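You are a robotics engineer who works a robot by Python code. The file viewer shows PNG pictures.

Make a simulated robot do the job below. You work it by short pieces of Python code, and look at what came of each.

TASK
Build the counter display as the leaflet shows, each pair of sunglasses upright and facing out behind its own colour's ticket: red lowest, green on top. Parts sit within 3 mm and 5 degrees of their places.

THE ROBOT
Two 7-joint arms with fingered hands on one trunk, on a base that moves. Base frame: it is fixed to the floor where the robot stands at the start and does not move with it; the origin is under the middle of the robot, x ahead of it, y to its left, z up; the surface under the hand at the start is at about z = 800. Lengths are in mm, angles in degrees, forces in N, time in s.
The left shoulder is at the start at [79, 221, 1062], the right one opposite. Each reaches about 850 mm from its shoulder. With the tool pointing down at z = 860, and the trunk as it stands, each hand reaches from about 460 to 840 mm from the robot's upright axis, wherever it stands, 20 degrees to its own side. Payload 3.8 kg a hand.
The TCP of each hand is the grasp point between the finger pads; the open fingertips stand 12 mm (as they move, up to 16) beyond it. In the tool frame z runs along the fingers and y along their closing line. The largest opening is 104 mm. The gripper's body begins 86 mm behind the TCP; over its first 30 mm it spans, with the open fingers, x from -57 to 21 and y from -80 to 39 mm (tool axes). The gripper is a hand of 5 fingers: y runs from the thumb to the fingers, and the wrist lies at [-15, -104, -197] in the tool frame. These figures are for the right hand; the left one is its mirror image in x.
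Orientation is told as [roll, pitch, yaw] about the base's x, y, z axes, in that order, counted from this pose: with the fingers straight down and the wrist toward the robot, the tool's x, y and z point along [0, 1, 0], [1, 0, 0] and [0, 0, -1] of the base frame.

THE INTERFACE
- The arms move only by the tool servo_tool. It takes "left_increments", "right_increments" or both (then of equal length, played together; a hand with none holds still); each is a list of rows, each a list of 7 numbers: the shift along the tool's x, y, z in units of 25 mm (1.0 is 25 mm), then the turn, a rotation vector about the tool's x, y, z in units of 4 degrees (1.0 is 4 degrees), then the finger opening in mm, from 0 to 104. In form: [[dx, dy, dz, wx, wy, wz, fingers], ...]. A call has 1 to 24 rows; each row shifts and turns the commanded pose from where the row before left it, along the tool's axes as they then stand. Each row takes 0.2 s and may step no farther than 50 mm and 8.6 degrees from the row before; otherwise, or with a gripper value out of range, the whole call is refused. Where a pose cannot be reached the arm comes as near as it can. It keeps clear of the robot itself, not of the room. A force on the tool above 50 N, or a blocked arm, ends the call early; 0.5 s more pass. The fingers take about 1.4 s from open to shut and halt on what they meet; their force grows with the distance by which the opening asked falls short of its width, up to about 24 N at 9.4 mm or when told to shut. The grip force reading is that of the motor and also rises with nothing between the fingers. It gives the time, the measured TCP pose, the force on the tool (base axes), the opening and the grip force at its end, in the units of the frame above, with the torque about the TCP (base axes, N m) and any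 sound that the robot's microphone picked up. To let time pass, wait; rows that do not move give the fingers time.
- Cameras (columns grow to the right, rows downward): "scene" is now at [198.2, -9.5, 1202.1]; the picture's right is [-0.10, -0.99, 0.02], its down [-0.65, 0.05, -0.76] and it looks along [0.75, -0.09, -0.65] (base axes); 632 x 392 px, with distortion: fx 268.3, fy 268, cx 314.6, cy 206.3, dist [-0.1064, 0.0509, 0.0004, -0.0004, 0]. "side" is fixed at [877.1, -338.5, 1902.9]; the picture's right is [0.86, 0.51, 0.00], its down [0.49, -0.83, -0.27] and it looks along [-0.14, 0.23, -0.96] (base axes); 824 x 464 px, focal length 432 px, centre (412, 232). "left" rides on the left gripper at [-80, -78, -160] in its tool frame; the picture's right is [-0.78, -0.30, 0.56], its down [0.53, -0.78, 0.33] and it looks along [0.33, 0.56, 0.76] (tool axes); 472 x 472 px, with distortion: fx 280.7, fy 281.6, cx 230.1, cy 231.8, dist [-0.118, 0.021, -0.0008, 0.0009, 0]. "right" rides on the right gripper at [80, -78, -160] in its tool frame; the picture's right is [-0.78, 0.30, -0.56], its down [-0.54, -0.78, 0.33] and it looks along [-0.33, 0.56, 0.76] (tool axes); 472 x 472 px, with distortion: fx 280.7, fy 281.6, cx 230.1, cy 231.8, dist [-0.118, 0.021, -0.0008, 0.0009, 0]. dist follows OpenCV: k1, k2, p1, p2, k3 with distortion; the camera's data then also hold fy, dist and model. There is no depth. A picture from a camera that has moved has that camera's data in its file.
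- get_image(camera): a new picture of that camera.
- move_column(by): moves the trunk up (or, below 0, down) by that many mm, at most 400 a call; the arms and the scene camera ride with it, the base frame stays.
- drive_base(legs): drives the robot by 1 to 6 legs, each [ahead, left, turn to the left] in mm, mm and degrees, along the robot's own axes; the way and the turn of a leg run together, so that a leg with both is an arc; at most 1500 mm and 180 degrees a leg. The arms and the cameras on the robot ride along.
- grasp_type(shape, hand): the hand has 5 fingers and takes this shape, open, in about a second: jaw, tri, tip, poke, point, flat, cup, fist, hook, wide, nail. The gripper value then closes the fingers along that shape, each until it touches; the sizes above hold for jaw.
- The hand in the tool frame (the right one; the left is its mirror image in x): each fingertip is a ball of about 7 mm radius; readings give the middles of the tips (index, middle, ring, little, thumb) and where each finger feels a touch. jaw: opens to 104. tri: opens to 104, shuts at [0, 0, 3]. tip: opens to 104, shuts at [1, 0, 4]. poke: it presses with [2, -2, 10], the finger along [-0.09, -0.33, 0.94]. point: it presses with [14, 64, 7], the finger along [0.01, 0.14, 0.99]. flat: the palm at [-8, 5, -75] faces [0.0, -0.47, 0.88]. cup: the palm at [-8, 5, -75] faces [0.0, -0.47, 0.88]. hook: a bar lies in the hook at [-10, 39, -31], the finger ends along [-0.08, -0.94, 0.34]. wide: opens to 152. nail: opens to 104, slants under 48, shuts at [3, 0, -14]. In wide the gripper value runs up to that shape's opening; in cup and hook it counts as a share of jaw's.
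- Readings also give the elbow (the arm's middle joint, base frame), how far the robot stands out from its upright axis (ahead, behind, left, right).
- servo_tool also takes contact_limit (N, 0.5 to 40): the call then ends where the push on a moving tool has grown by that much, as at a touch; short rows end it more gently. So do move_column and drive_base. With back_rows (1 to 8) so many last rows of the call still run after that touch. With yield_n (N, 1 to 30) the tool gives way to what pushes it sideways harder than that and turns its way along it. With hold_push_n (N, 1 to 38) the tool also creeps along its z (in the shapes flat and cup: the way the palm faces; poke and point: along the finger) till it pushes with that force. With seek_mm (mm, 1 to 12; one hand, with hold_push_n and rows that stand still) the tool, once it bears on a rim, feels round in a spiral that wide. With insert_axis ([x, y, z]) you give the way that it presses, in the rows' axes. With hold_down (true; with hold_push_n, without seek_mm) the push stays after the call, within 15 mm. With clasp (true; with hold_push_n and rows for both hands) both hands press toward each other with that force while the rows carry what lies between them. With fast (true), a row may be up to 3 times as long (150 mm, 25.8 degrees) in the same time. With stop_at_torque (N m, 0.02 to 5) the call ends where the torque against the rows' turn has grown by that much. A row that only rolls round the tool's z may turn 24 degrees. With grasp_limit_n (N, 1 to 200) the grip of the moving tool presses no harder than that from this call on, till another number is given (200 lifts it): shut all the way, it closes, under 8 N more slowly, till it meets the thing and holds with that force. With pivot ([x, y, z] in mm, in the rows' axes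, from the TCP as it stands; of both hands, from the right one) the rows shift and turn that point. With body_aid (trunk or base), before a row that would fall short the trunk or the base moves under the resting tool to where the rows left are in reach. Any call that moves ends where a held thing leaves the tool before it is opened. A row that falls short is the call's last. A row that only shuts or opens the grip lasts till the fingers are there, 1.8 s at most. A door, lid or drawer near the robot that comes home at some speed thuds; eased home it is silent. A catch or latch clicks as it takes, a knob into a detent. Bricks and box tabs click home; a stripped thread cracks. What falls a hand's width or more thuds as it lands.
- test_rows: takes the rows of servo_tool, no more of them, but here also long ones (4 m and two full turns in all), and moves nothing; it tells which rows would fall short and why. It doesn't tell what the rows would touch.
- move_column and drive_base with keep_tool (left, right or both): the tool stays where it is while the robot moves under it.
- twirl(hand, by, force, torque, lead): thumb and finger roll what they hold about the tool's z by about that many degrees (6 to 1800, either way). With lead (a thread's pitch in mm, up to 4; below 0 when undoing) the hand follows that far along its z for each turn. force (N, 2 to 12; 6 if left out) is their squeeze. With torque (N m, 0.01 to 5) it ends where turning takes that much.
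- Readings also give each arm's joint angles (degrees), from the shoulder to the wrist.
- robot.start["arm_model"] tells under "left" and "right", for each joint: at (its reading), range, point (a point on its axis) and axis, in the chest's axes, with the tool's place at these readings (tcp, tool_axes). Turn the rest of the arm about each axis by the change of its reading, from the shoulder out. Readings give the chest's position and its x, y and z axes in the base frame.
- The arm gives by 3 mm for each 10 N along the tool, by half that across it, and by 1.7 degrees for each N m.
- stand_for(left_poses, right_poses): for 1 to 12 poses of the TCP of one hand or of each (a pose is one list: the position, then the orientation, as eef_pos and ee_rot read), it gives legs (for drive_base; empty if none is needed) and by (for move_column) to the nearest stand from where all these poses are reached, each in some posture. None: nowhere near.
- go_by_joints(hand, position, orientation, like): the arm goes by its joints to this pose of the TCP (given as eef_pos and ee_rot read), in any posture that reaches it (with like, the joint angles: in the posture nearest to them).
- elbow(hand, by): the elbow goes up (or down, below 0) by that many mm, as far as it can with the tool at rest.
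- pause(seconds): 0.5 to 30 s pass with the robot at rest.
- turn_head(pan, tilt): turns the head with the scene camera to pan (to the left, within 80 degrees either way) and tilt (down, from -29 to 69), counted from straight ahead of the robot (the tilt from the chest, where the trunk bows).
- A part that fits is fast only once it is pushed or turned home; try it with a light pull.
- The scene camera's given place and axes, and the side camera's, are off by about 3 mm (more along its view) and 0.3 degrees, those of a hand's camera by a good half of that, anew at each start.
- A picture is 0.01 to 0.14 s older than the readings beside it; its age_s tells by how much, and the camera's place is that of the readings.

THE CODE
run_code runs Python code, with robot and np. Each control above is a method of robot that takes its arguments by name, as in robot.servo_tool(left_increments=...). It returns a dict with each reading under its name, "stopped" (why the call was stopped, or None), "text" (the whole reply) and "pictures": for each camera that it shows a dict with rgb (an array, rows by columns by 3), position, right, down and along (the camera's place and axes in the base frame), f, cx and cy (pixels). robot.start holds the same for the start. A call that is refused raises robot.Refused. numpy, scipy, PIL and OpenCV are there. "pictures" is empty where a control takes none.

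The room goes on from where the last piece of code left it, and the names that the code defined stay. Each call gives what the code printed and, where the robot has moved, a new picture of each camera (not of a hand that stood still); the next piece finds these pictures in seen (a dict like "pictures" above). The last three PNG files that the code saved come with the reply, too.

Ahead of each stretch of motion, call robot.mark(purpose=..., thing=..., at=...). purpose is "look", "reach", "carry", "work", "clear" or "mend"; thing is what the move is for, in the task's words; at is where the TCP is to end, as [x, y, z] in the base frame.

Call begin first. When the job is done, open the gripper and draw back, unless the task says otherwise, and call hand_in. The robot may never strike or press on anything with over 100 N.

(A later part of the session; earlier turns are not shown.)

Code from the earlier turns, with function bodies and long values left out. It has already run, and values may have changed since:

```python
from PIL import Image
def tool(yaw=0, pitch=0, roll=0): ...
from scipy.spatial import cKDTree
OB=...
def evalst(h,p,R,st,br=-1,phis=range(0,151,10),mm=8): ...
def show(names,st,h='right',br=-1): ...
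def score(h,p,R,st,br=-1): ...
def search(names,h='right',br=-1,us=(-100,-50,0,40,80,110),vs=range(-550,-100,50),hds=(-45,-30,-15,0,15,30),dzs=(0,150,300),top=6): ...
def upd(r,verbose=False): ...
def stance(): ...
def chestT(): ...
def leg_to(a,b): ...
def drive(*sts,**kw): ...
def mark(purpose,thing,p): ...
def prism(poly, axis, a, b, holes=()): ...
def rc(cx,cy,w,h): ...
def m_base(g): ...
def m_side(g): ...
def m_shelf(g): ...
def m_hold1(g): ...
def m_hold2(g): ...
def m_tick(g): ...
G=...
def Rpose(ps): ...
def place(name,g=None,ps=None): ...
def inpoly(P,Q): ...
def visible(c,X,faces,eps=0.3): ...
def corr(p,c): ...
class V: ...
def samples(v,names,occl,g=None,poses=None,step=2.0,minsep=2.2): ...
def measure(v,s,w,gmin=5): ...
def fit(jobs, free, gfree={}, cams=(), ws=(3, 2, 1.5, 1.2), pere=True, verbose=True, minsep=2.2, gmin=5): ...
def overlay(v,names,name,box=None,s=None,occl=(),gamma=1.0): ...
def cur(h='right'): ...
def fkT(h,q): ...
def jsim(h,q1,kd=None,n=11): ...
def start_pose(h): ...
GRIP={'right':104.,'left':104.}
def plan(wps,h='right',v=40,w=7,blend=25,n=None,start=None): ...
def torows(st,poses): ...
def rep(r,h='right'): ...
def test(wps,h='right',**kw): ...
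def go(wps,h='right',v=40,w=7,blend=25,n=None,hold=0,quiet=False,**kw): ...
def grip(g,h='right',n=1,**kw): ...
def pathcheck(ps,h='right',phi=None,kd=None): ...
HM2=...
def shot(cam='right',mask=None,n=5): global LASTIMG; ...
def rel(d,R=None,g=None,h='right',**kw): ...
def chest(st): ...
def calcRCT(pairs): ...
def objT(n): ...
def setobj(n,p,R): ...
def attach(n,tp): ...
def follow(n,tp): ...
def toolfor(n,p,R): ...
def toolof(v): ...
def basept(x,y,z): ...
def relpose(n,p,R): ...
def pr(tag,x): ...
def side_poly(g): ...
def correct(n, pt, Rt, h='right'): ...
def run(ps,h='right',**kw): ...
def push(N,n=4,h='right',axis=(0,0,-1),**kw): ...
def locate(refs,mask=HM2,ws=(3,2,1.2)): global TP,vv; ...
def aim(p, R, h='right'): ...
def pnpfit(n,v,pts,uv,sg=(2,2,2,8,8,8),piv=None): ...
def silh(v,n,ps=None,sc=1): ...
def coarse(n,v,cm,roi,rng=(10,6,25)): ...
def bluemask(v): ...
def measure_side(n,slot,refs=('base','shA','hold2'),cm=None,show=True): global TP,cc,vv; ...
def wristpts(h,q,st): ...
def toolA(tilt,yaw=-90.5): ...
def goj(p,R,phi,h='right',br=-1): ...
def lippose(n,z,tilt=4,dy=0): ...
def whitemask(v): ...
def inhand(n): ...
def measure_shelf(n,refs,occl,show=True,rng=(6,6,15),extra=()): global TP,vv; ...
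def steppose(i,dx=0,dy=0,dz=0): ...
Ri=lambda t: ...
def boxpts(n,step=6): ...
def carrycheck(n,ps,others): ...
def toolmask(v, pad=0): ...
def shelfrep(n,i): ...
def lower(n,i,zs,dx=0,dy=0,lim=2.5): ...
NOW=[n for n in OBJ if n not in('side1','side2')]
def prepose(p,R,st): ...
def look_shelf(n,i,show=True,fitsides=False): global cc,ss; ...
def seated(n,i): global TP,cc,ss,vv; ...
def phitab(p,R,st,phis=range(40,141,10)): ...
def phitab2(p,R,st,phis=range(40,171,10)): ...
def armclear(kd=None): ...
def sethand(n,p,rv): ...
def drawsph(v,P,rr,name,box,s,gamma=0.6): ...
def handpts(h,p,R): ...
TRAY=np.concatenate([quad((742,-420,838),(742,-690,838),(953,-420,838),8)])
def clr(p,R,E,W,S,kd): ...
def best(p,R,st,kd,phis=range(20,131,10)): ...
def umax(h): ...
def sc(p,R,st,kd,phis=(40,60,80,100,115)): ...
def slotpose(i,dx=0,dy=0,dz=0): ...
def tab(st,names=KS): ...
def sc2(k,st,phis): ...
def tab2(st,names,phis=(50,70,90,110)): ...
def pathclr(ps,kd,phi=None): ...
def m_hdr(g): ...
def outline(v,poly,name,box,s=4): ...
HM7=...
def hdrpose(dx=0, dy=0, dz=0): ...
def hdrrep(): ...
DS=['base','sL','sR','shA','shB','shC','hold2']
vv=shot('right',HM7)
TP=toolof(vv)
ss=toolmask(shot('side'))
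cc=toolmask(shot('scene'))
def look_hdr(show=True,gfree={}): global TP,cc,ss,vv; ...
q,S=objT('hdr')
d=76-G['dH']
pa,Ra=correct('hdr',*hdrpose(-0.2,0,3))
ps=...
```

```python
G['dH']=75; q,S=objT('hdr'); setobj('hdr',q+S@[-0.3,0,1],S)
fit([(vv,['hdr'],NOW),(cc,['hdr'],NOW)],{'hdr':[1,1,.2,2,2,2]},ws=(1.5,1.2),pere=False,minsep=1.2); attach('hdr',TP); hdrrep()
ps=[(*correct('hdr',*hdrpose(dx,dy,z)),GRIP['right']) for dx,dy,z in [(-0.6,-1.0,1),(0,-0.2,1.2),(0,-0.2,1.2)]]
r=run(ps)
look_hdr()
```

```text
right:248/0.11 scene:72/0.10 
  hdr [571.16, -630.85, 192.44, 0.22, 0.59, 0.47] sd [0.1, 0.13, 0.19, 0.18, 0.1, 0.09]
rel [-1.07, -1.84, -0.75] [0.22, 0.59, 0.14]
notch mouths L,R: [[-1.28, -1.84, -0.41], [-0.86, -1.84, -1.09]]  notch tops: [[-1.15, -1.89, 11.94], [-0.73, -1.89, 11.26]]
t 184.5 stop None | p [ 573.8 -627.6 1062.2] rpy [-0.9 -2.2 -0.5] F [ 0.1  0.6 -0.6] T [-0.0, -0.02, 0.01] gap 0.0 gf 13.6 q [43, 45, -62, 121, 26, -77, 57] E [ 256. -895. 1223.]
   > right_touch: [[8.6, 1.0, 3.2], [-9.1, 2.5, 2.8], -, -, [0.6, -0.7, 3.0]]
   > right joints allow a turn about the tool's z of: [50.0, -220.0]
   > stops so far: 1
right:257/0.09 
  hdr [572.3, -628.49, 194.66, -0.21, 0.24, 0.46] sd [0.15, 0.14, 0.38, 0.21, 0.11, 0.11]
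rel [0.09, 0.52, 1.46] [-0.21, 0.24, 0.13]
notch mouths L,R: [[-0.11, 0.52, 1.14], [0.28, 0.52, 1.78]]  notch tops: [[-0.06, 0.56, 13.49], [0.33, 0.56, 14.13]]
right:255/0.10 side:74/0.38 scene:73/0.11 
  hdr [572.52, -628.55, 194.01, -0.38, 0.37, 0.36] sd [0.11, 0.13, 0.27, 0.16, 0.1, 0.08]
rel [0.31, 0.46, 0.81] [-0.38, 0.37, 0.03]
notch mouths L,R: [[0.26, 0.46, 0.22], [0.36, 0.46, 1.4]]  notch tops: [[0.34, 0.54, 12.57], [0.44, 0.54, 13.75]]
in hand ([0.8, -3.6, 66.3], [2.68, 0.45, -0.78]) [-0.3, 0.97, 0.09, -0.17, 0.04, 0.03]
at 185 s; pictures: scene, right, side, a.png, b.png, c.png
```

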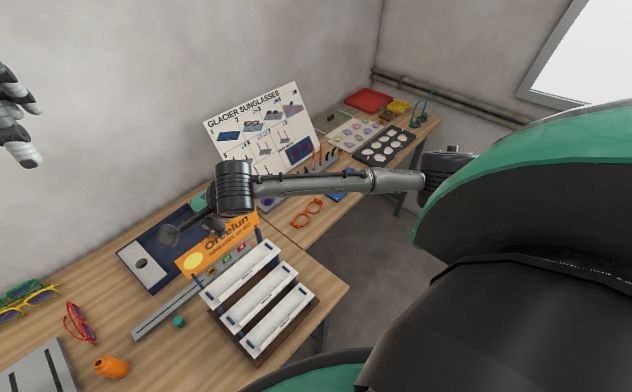

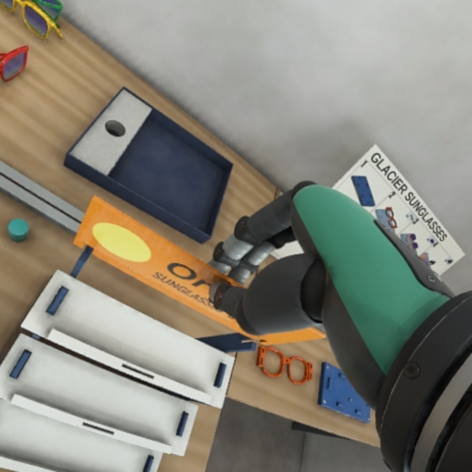

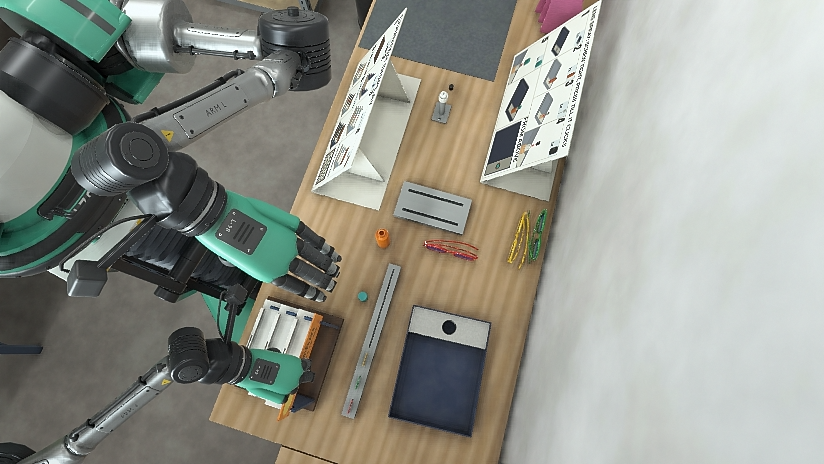

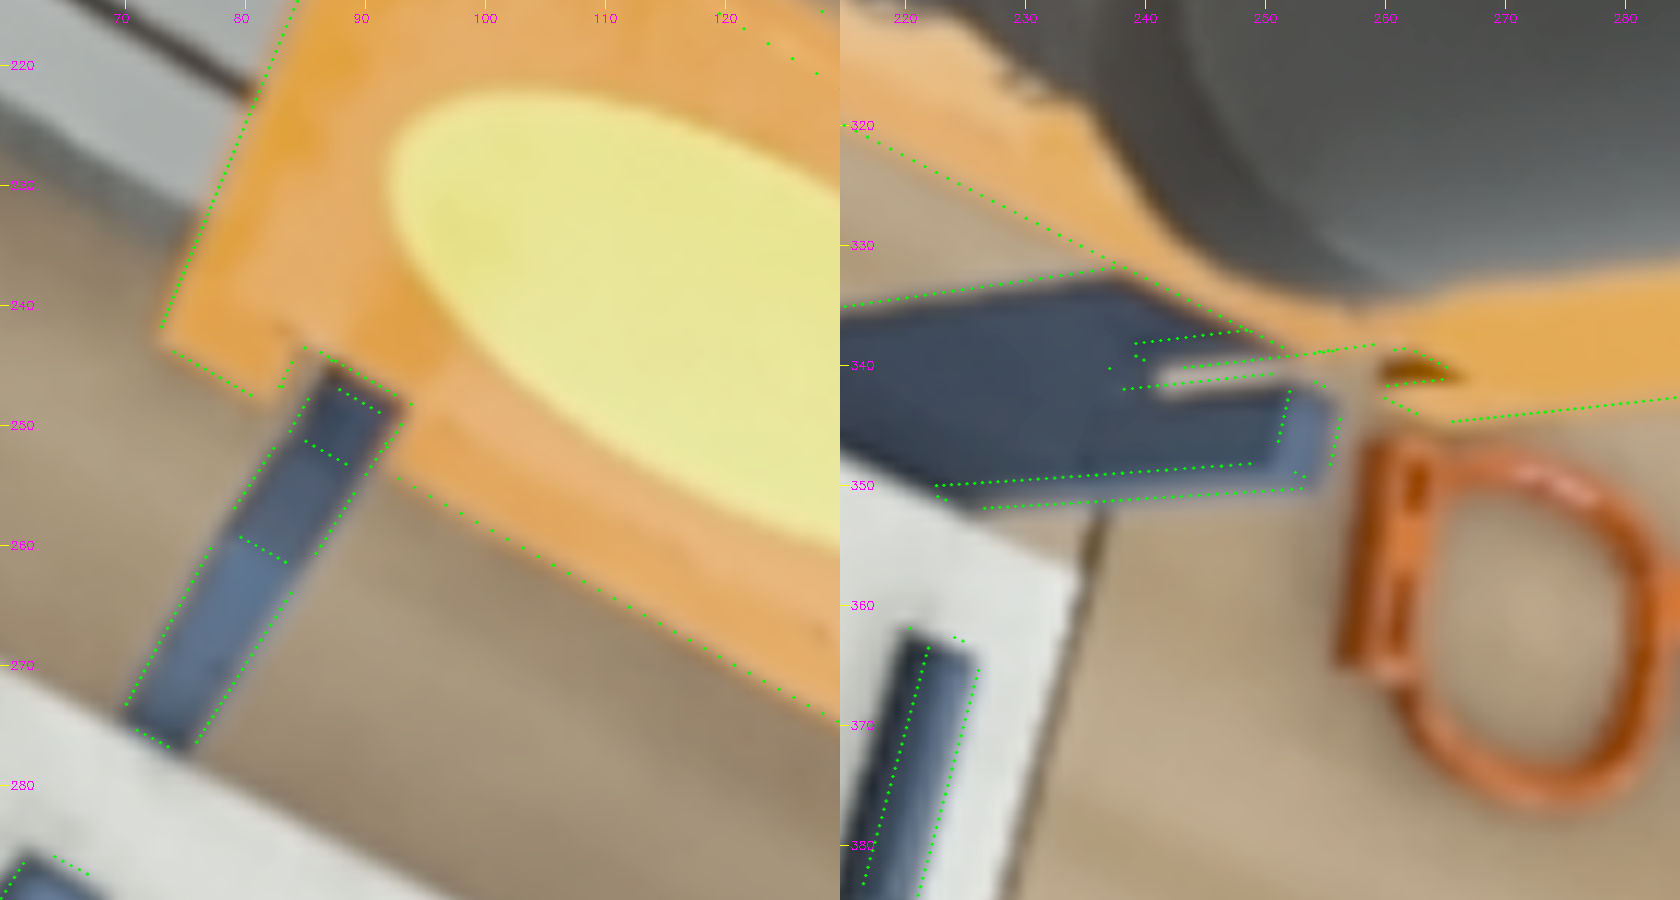

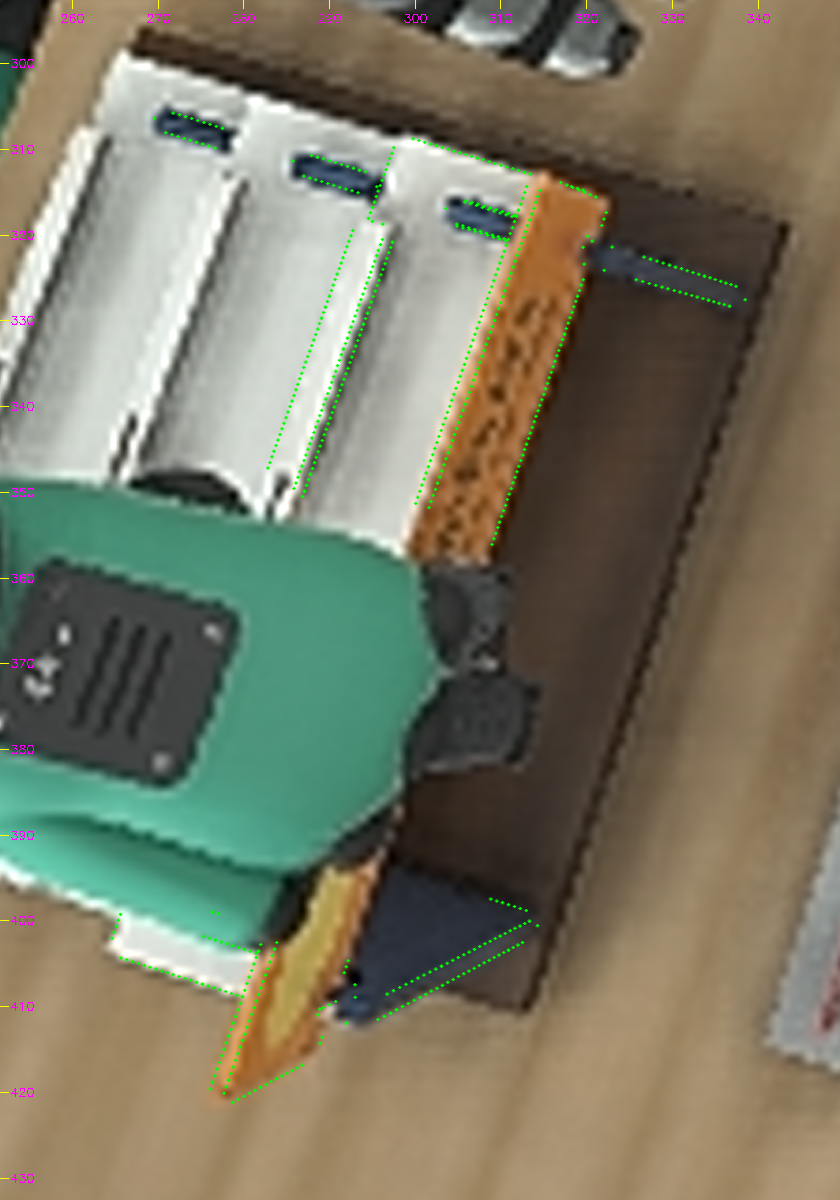

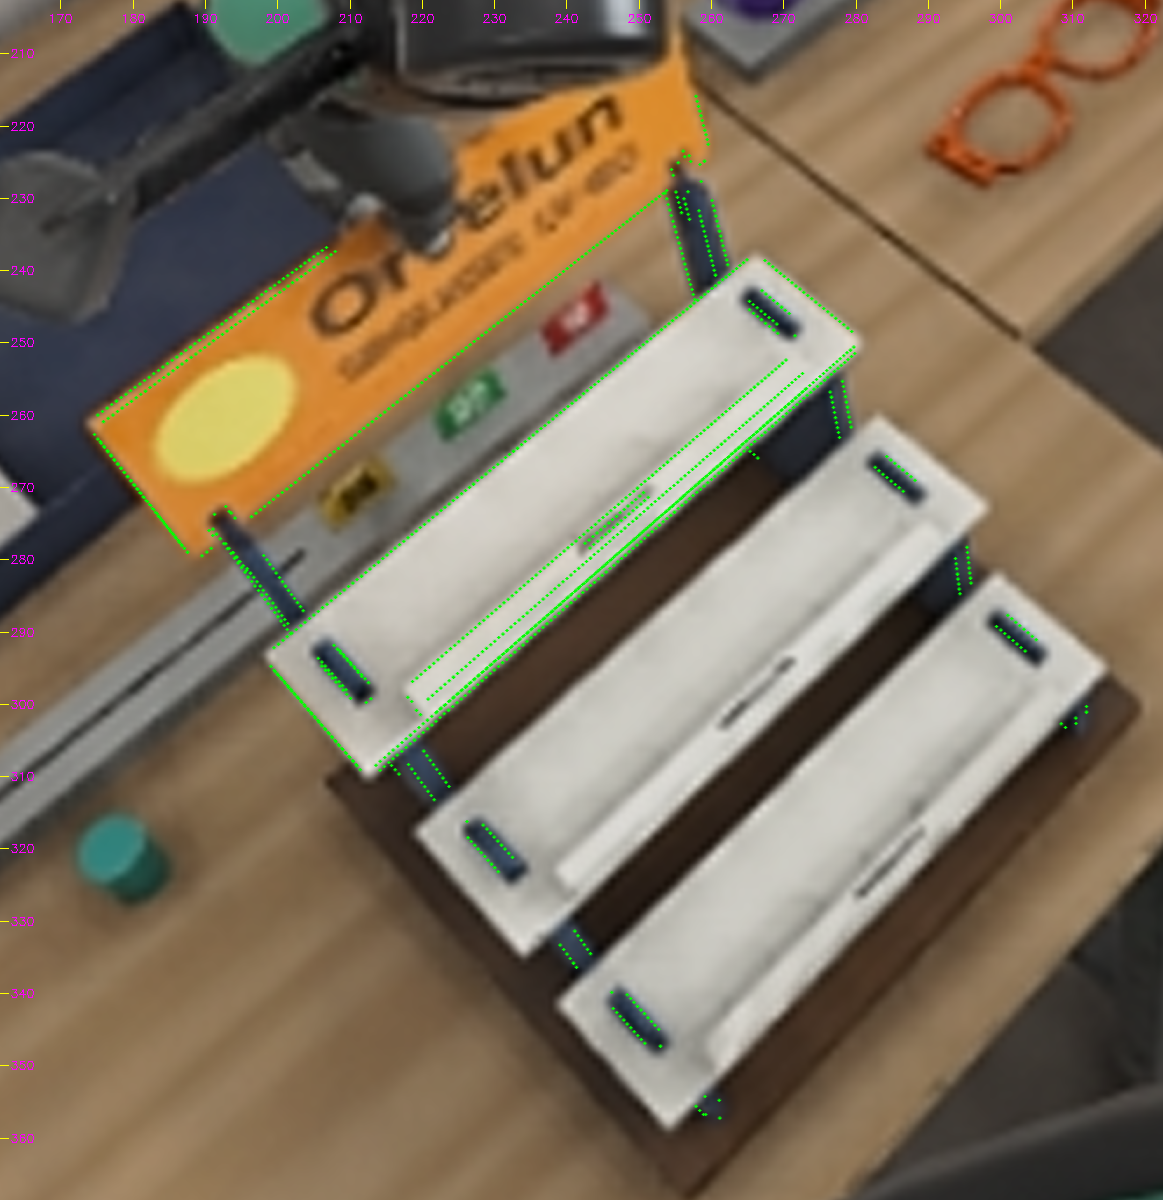

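```python
p0,R0=start_pose('right')
ps=[(p0+[0,0.3,-z],R0,GRIP['right']) for z in (1,2.5,4.5,7,9.5,10.5)]
r=run(ps,contact_limit=2.5)
look_hdr()
```

```text
t 186.2 stop None | p [ 574.5 -626.9 1051. ] rpy [-0.9 -2.2 -0.5] F [-1.1 -0.1 -0.6] T [0.03, 0.01, 0.02] gap 0.0 gf 13.6 q [42, 45, -63, 120, 24, -75, 58] E [ 252. -892. 1219.]
   > right_touch: [[8.8, 2.0, 3.1], [-8.7, 2.1, 2.9], -, -, [0.2, -0.6, 3.3]]
   > right joints allow a turn about the tool's z of: [110.0, -220.0]
   > stops so far: 1
right:254/0.11 
  hdr [572.39, -628.11, 183.14, -0.53, 0.47, 0.32] sd [0.15, 0.16, 0.39, 0.24, 0.12, 0.12]
rel [0.18, 0.9, -10.05] [-0.53, 0.47, -0.01]
notch mouths L,R: [[0.18, 0.9, -10.87], [0.17, 0.9, -9.23]]  notch tops: [[0.29, 1.01, 1.48], [0.27, 1.02, 3.12]]
right:254/0.12 side:72/0.33 scene:38/0.18 
  hdr [572.46, -628.13, 182.89, -0.59, 0.54, 0.28] sd [0.12, 0.14, 0.29, 0.18, 0.1, 0.08]
rel [0.25, 0.88, -10.31] [-0.59, 0.54, -0.05]
notch mouths L,R: [[0.31, 0.87, -11.22], [0.18, 0.88, -9.4]]  notch tops: [[0.43, 1.0, 1.13], [0.3, 1.01, 2.95]]
in hand ([0.6, -3.6, 66.7], [2.82, 0.25, -0.71]) [-0.14, 1.08, -0.71, -0.13, 0.04, -0.05]
at 186 s; pictures: scene, right, side, a.png, b.png, c.png
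```

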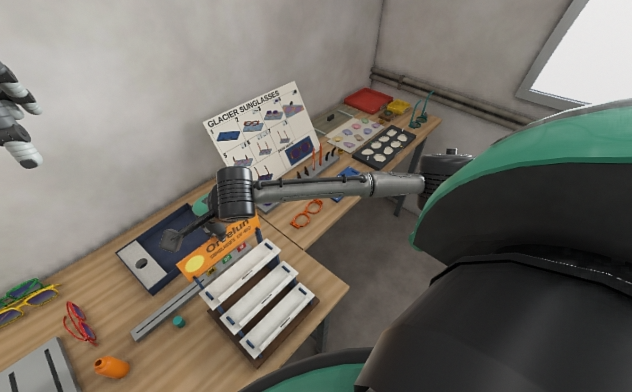

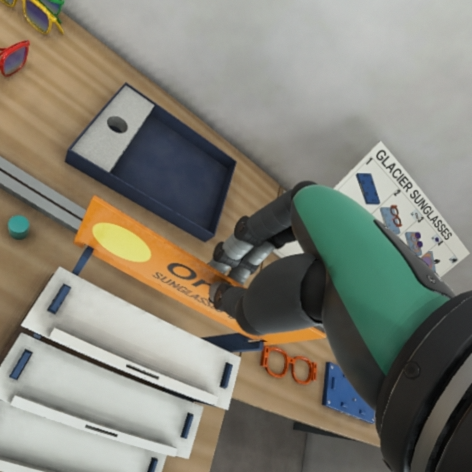

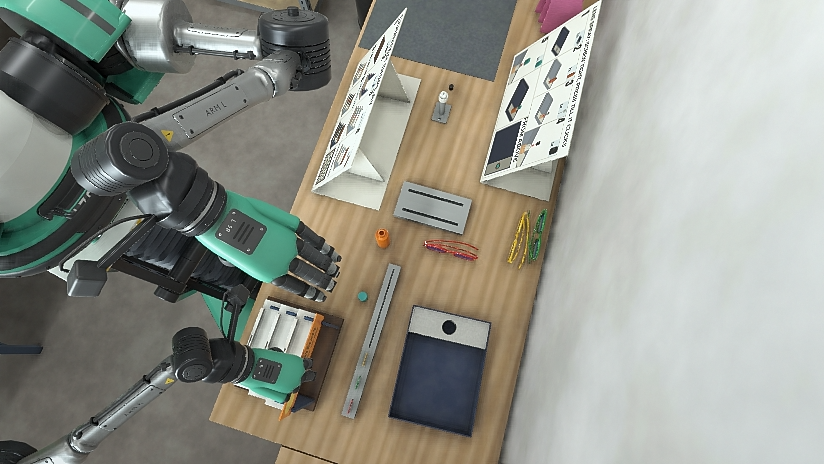

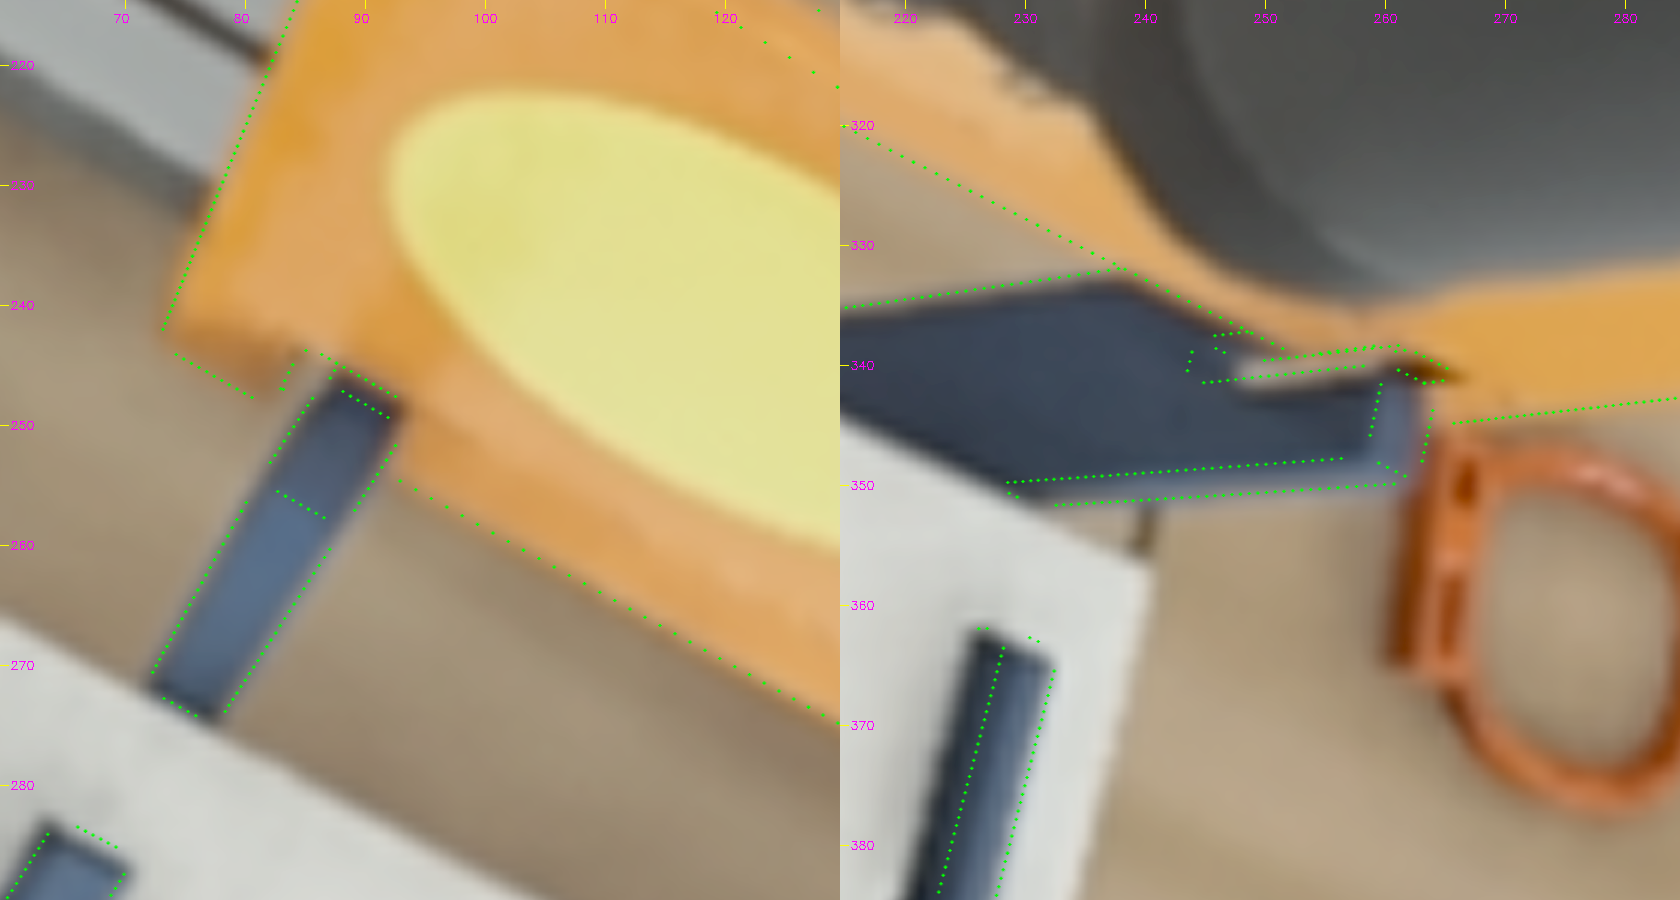

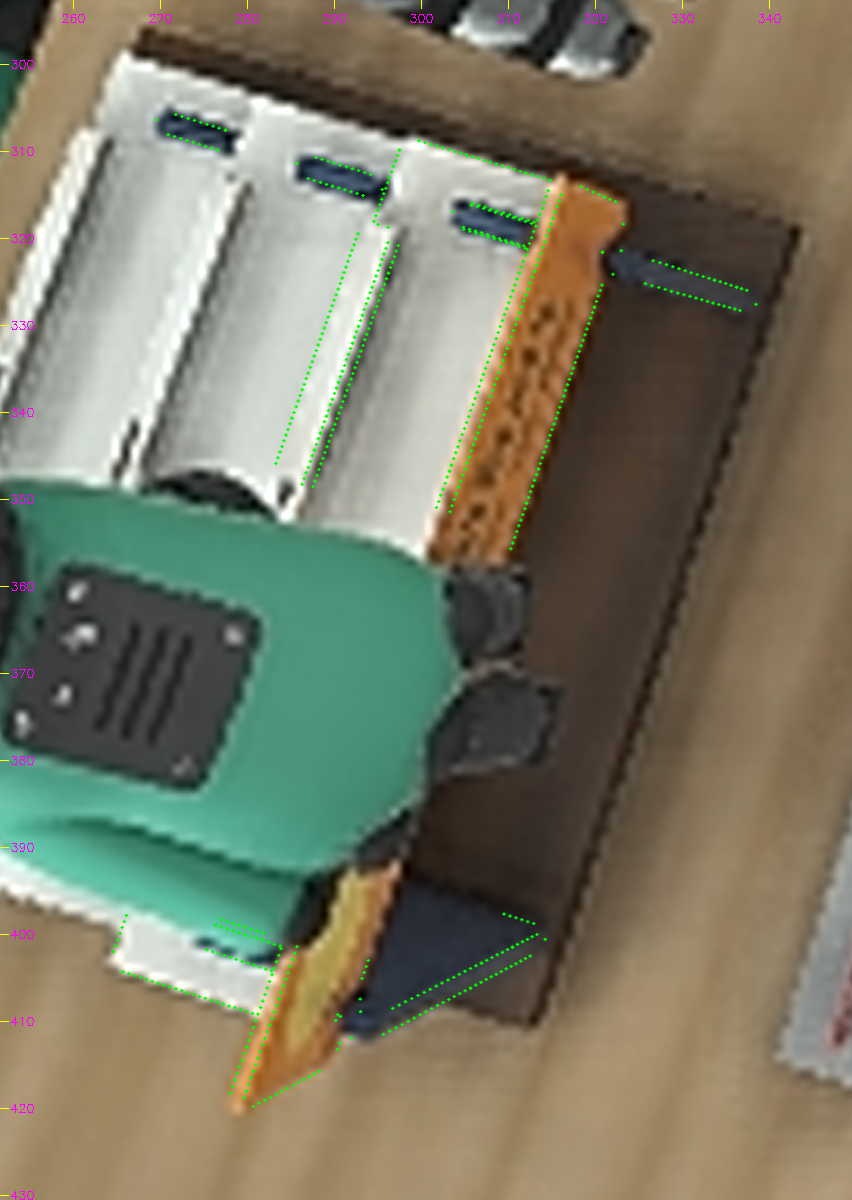

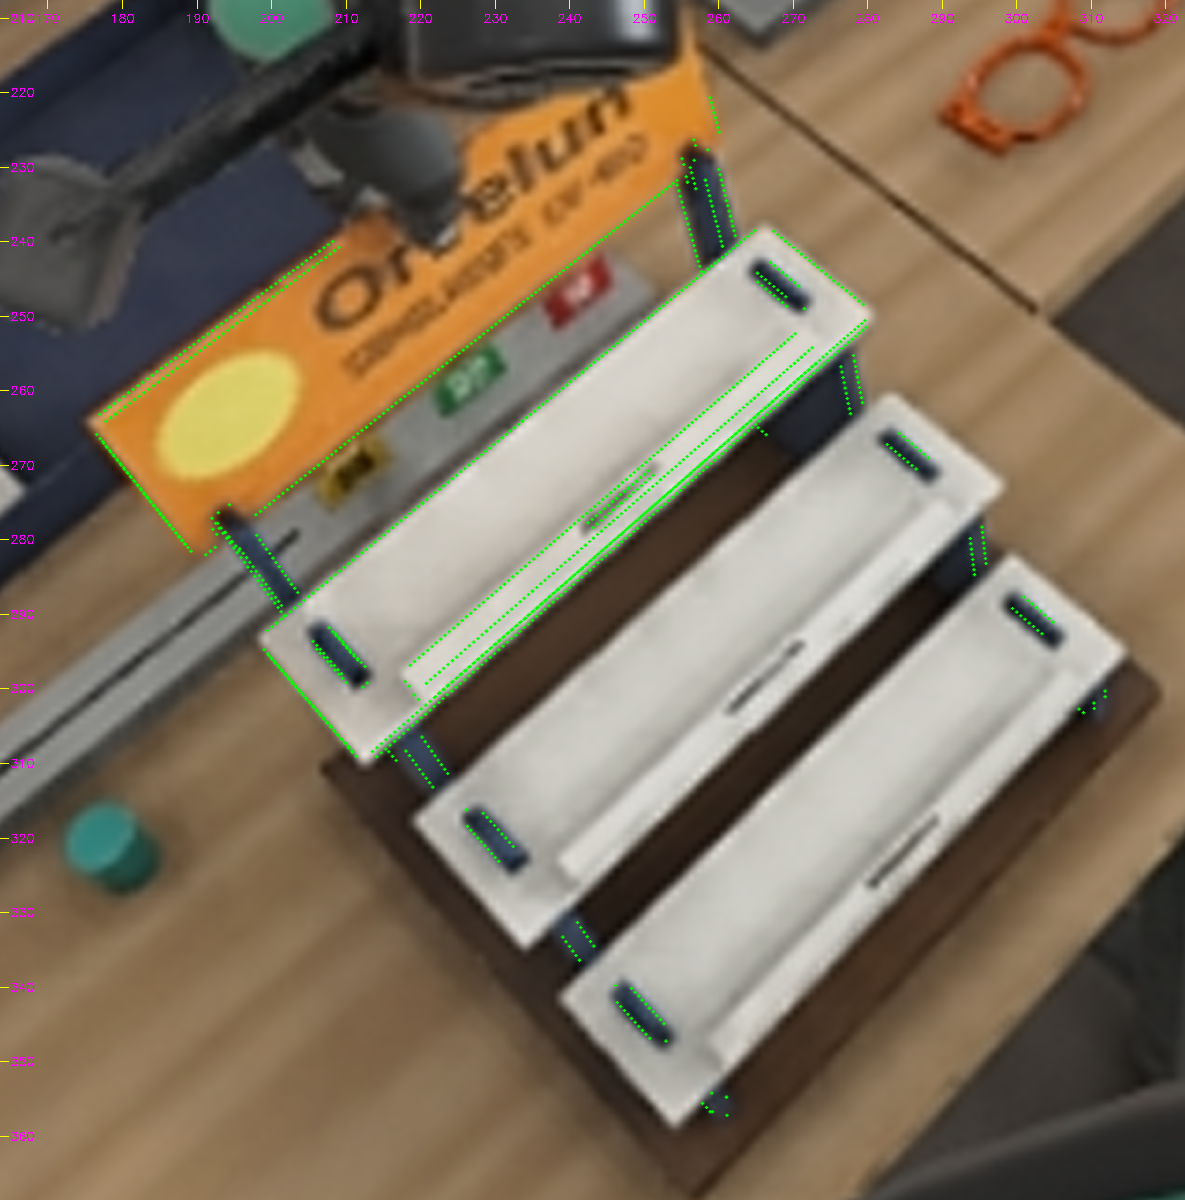

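```python
p0,R0=start_pose('right')
ps=[(p0+[-0.4*min(1,z/1.5),-0.3*min(1,z/1.5),-z],R0,GRIP['right']) for z in (0.8,2,3.5,5.5,9,13,17,21,24,26,27.5,29,30.5,32)]
r=run(ps,contact_limit=3)
look_hdr()
```

```text
t 189.7 stop stopped in row 14 (right hand): the force on the tool changed by as much as was asked; the commanded pose now lies on the row's line, as far along as the tool got | p [ 574.  -627.7 1021. ] rpy [-0.9 -2.2 -0.5] F [-1.  -0.3  1.2] T [-0.01, 0.02, -0.01] gap 0.1 gf 13.6 q [40, 45, -64, 117, 21, -72, 58] E [ 247. -888. 1212.]
   > right_touch: [[7.7, 1.7, 3.2], [-9.2, 2.3, 2.5], -, -, [0.2, -1.3, 3.2]]
   > right joints allow a turn about the tool's z of: [60.0, -220.0]
   > stops so far: 1
right:240/0.09 
  hdr [572.02, -629.36, 153.0, -0.05, 1.13, 0.27] sd [0.16, 0.18, 0.4, 0.26, 0.12, 0.14]
rel [-0.2, -0.35, -40.2] [-0.05, 1.13, -0.06]
notch mouths L,R: [[-0.11, -0.35, -40.28], [-0.28, -0.35, -40.11]]  notch tops: [[0.13, -0.34, -27.93], [-0.04, -0.34, -27.76]]
right:239/0.10 side:61/0.26 scene:55/0.29 
  hdr [571.84, -629.29, 153.59, 0.14, 1.02, 0.39] sd [0.13, 0.16, 0.32, 0.2, 0.11, 0.1]
rel [-0.38, -0.28, -39.61] [0.14, 1.02, 0.06]
notch mouths L,R: [[-0.47, -0.28, -39.4], [-0.29, -0.28, -39.81]]  notch tops: [[-0.25, -0.31, -27.05], [-0.07, -0.31, -27.47]]
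in hand ([1.0, -4.6, 66.2], [3.35, 0.98, -0.8]) [0.16, 0.98, -1.31, -0.13, 0.09, -0.01]
at 190 s; pictures: scene, right, side, a.png, b.png, c.png
```

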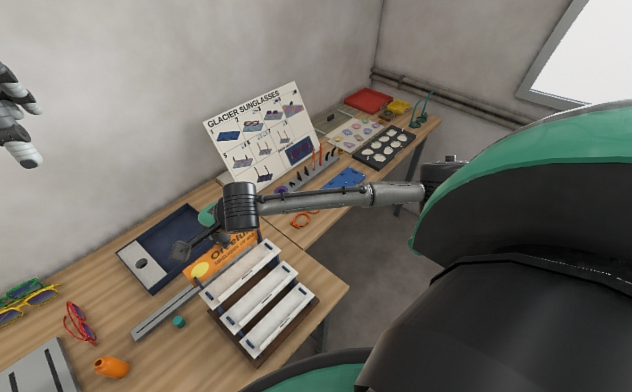

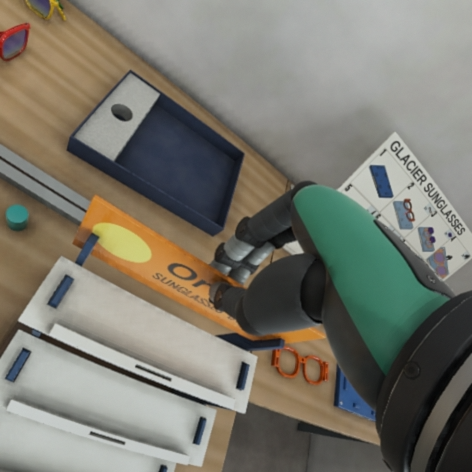

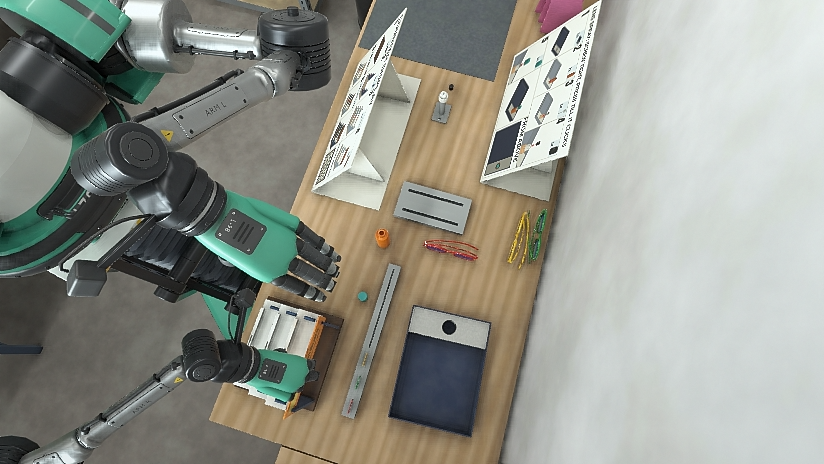

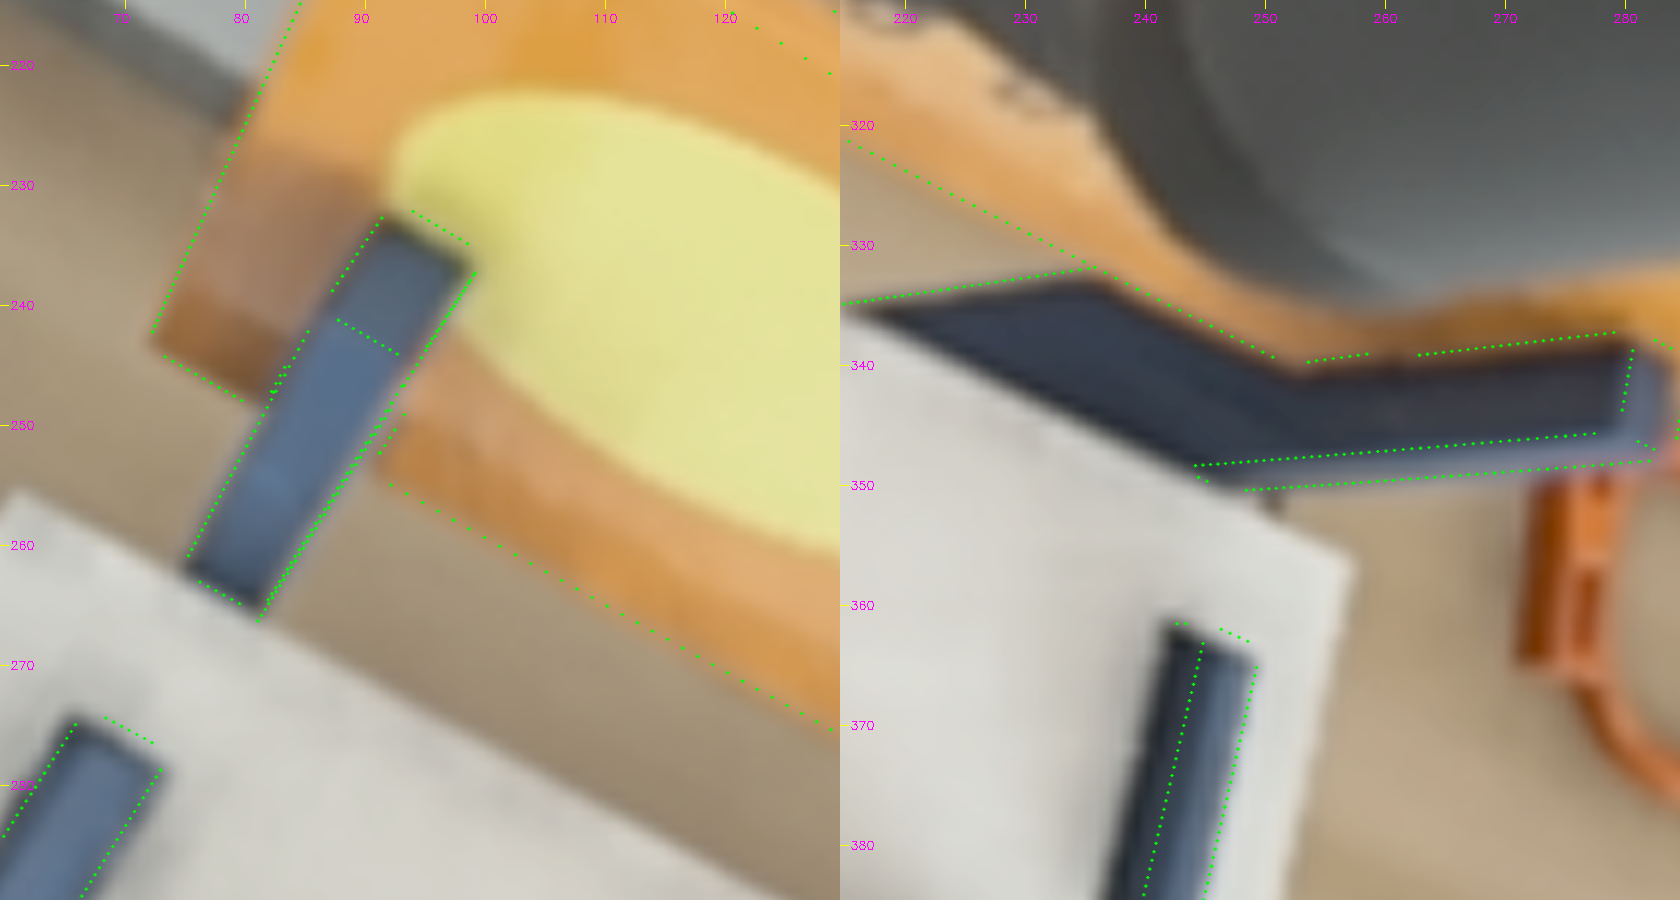

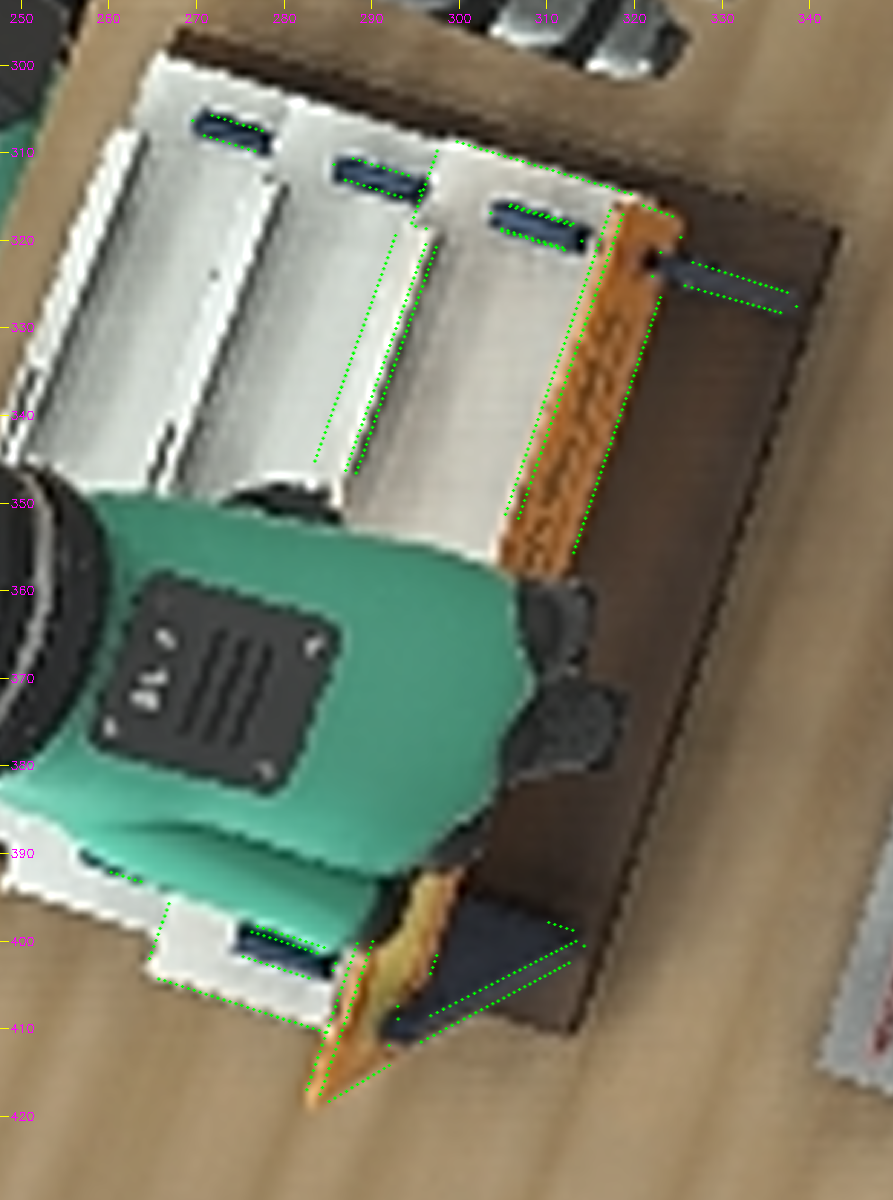

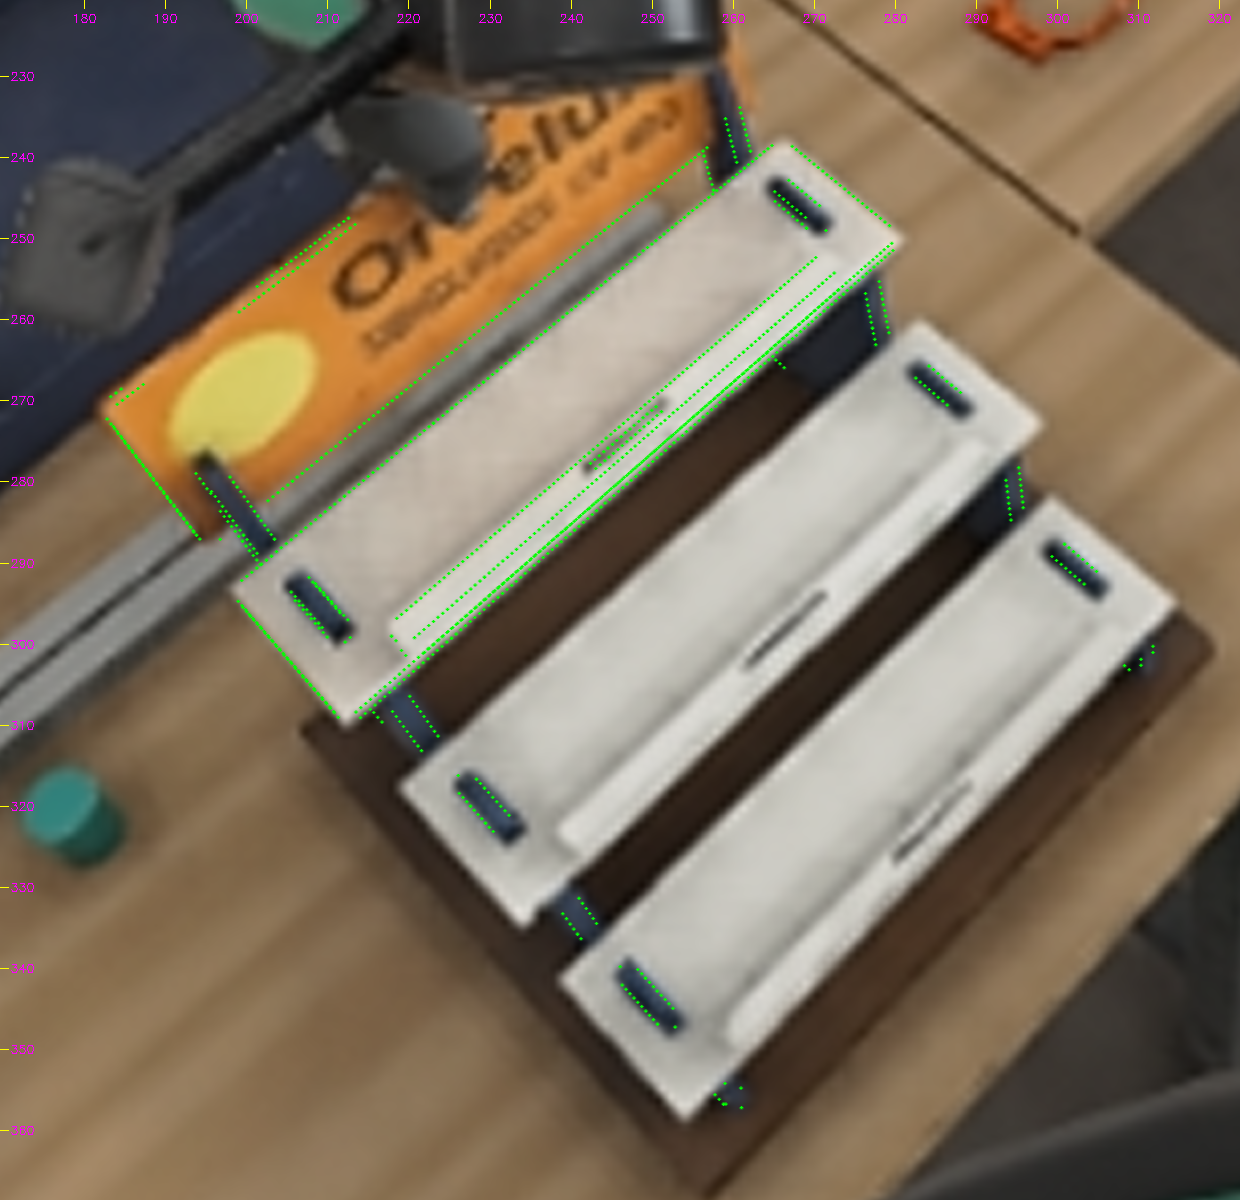

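```python
r=push(5,3)
mark('clear','header',cur()[0]+[0,0,40])
r=grip(18)
vv=shot('right',HM2); ss=toolmask(shot('side')); cc=toolmask(shot('scene'))
fit([(vv,DS,NOW),(cc,DS,NOW)],{},ws=(3,2,1.2),verbose=False); TP=toolof(vv)
fit([(vv,['hdr'],NOW),(ss,['hdr'],NOW),(cc,['hdr'],NOW)],{'hdr':[1,1,1,2,2,2]},ws=(3,2,1.2),pere=False,minsep=1.2); hdrrep()
HP=boxpts('hdr',3); DISP=np.concatenate([boxpts(o,3) for o in ['base','sL','sR','shA','shB','shC']]); KD3=cKDTree(np.concatenate([DISP,HP,TRAY,OB['leaf1'],OB['bottle']])); print(HP.max(0))
DS=DS+['hdr']
for tl in(-12,-16,-20):
  for v_ in(-592,-647,-702):
    print(tl,v_,[x[:4] for x in best(np.array([668.5,v_,834]),tool(0,tl),chestT(),KD3,(50,70,90,110))])
```

```text
t 190.4 stop None | p [ 574.2 -627.5 1020.6] rpy [-0.8 -2.4 -0.4] F [-0.9  0.6  4.9] T [0.02, -0.0, 0.0] gap 0.1 gf 13.8 q [40, 45, -64, 117, 21, -72, 58] E [ 247. -888. 1212.]
   > right_mean force: [-0.42, 0.28, 2.56]
   > right_touch: [[7.8, 1.3, 3.2], [-9.0, 1.7, 3.3], -, -, [0.7, -1.1, 2.7]]
   > right joints allow a turn about the tool's z of: [60.0, -220.0]
   > stops so far: 1
t 192.9 stop None | p [ 574.2 -627.6 1020.6] rpy [-0.9 -2.3 -0.6] F [ 0.5 -0.  -0.2] T [-0.04, 0.01, -0.01] gap 18.0 gf 0.1 q [40, 45, -64, 117, 21, -72, 58] E [ 247. -888. 1212.]
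   > right_mean force: [-0.1, 0.04, 0.3]
   > right joints allow a turn about the tool's z of: [60.0, -220.0]
   > stops so far: 1
   tips [[9.3, 15.9, 3.6], [-7.9, 15.4, 3.1], [-25.2, -7.0, -54.7], [-37.8, -8.3, -61.9], [0.0, -16.9, 3.2]]
right:171/0.08 side:60/0.30 scene:55/0.14 
  hdr [571.54, -629.53, 155.27, -0.39, 1.4, 0.11] sd [0.18, 0.19, 0.37, 0.24, 0.11, 0.14]
rel [-0.68, -0.52, -37.93] [-0.39, 1.4, -0.22]
notch mouths L,R: [[-0.36, -0.52, -38.53], [-1.0, -0.51, -37.32]]  notch tops: [[-0.06, -0.43, -26.19], [-0.7, -0.43, -24.97]]
[ 575.1 -528.8 1032.8]
-12 -592 [(50, 31, -7, 0), (70, 34, -7, 2), (90, 34, -7, 5), (110, 27, -7, 7)]
-12 -647 [(50, 36, -7, 0), (70, 40, -7, 1), (90, 40, -7, 4), (110, 29, -7, 7)]
-12 -702 [(50, 40, -7, -1), (70, 44, -7, 0), (90, 46, -7, 3), (110, 32, -7, 6)]
-16 -592 [(50, 28, 8, 10), (70, 30, 8, 13), (90, 30, 8, 16), (110, 27, 8, 18)]
-16 -647 [(50, 33, 7, 9), (70, 37, 7, 12), (90, 37, 7, 15), (110, 30, 7, 17)]
-16 -702 [(50, 37, 7, 9), (70, 41, 7, 11), (90, 42, 7, 14), (110, 32, 7, 16)]
-20 -592 [(50, 24, 23, 18), (70, 26, 23, 21), (90, 26, 23, 25), (110, 24, 23, 28)]
-20 -647 [(50, 30, 23, 17), (70, 33, 23, 20), (90, 33, 23, 24), (110, 30, 23, 28)]
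-20 -702 [(50, 34, 22, 16), (70, 36, 22, 19), (90, 36, 22, 23), (110, 33, 22, 27)]
at 193 s; pictures: scene, right, side
```

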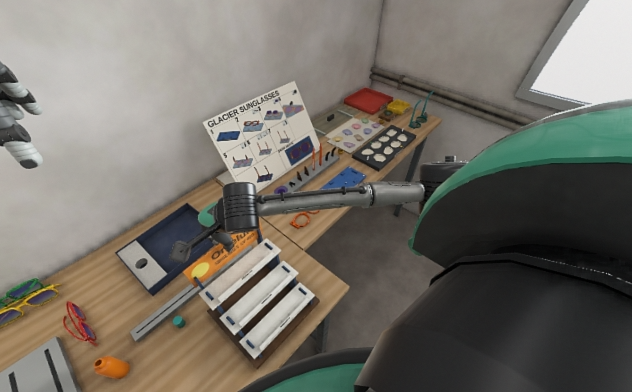

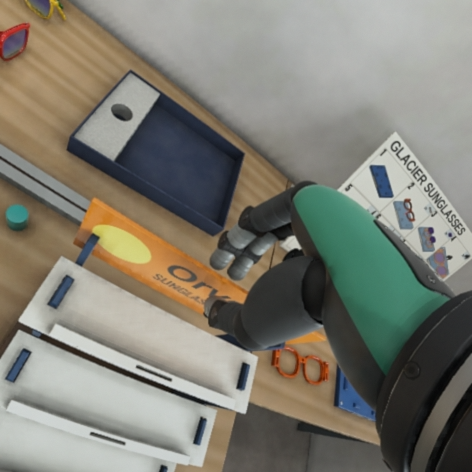

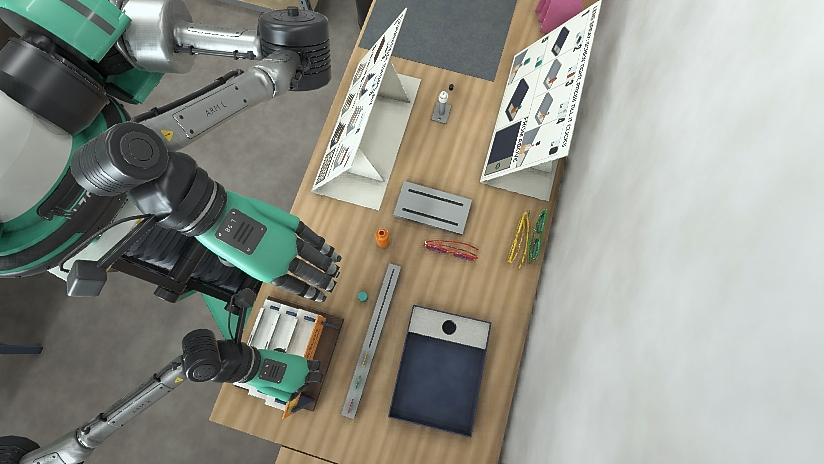

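```python
p0,R0=start_pose('right'); TL=-17
def tick_top(n): q,S=objT(n); return q+S@[0,0,G['kH']]
tp=tick_top('tR'); print(tp)
Rt=tool(0.1,TL)
wp=[(p0+[2,0,32],R0,18),(np.array([660,-680,1050.]),tool(0,-10),16),(tp+[14,0,120],Rt,14),(tp+[2,0,22],Rt,14)]
ps=test(wp,v=35,blend=30); pathclr(ps,KD3)
```

```text
[ 668.7 -702.   835.5]
11 rows: every row is in reach
hand,arm,margin [(27, 202, 25), (45, 209, 28), (60, 200, 37), (67, 195, 39), (62, 178, 40), (51, 151, 43), (53, 124, 47), (47, 94, 47), (43, 62, 44), (33, 42, 43), (25, 32, 42)]
at 193 s; pictures: scene, side
```

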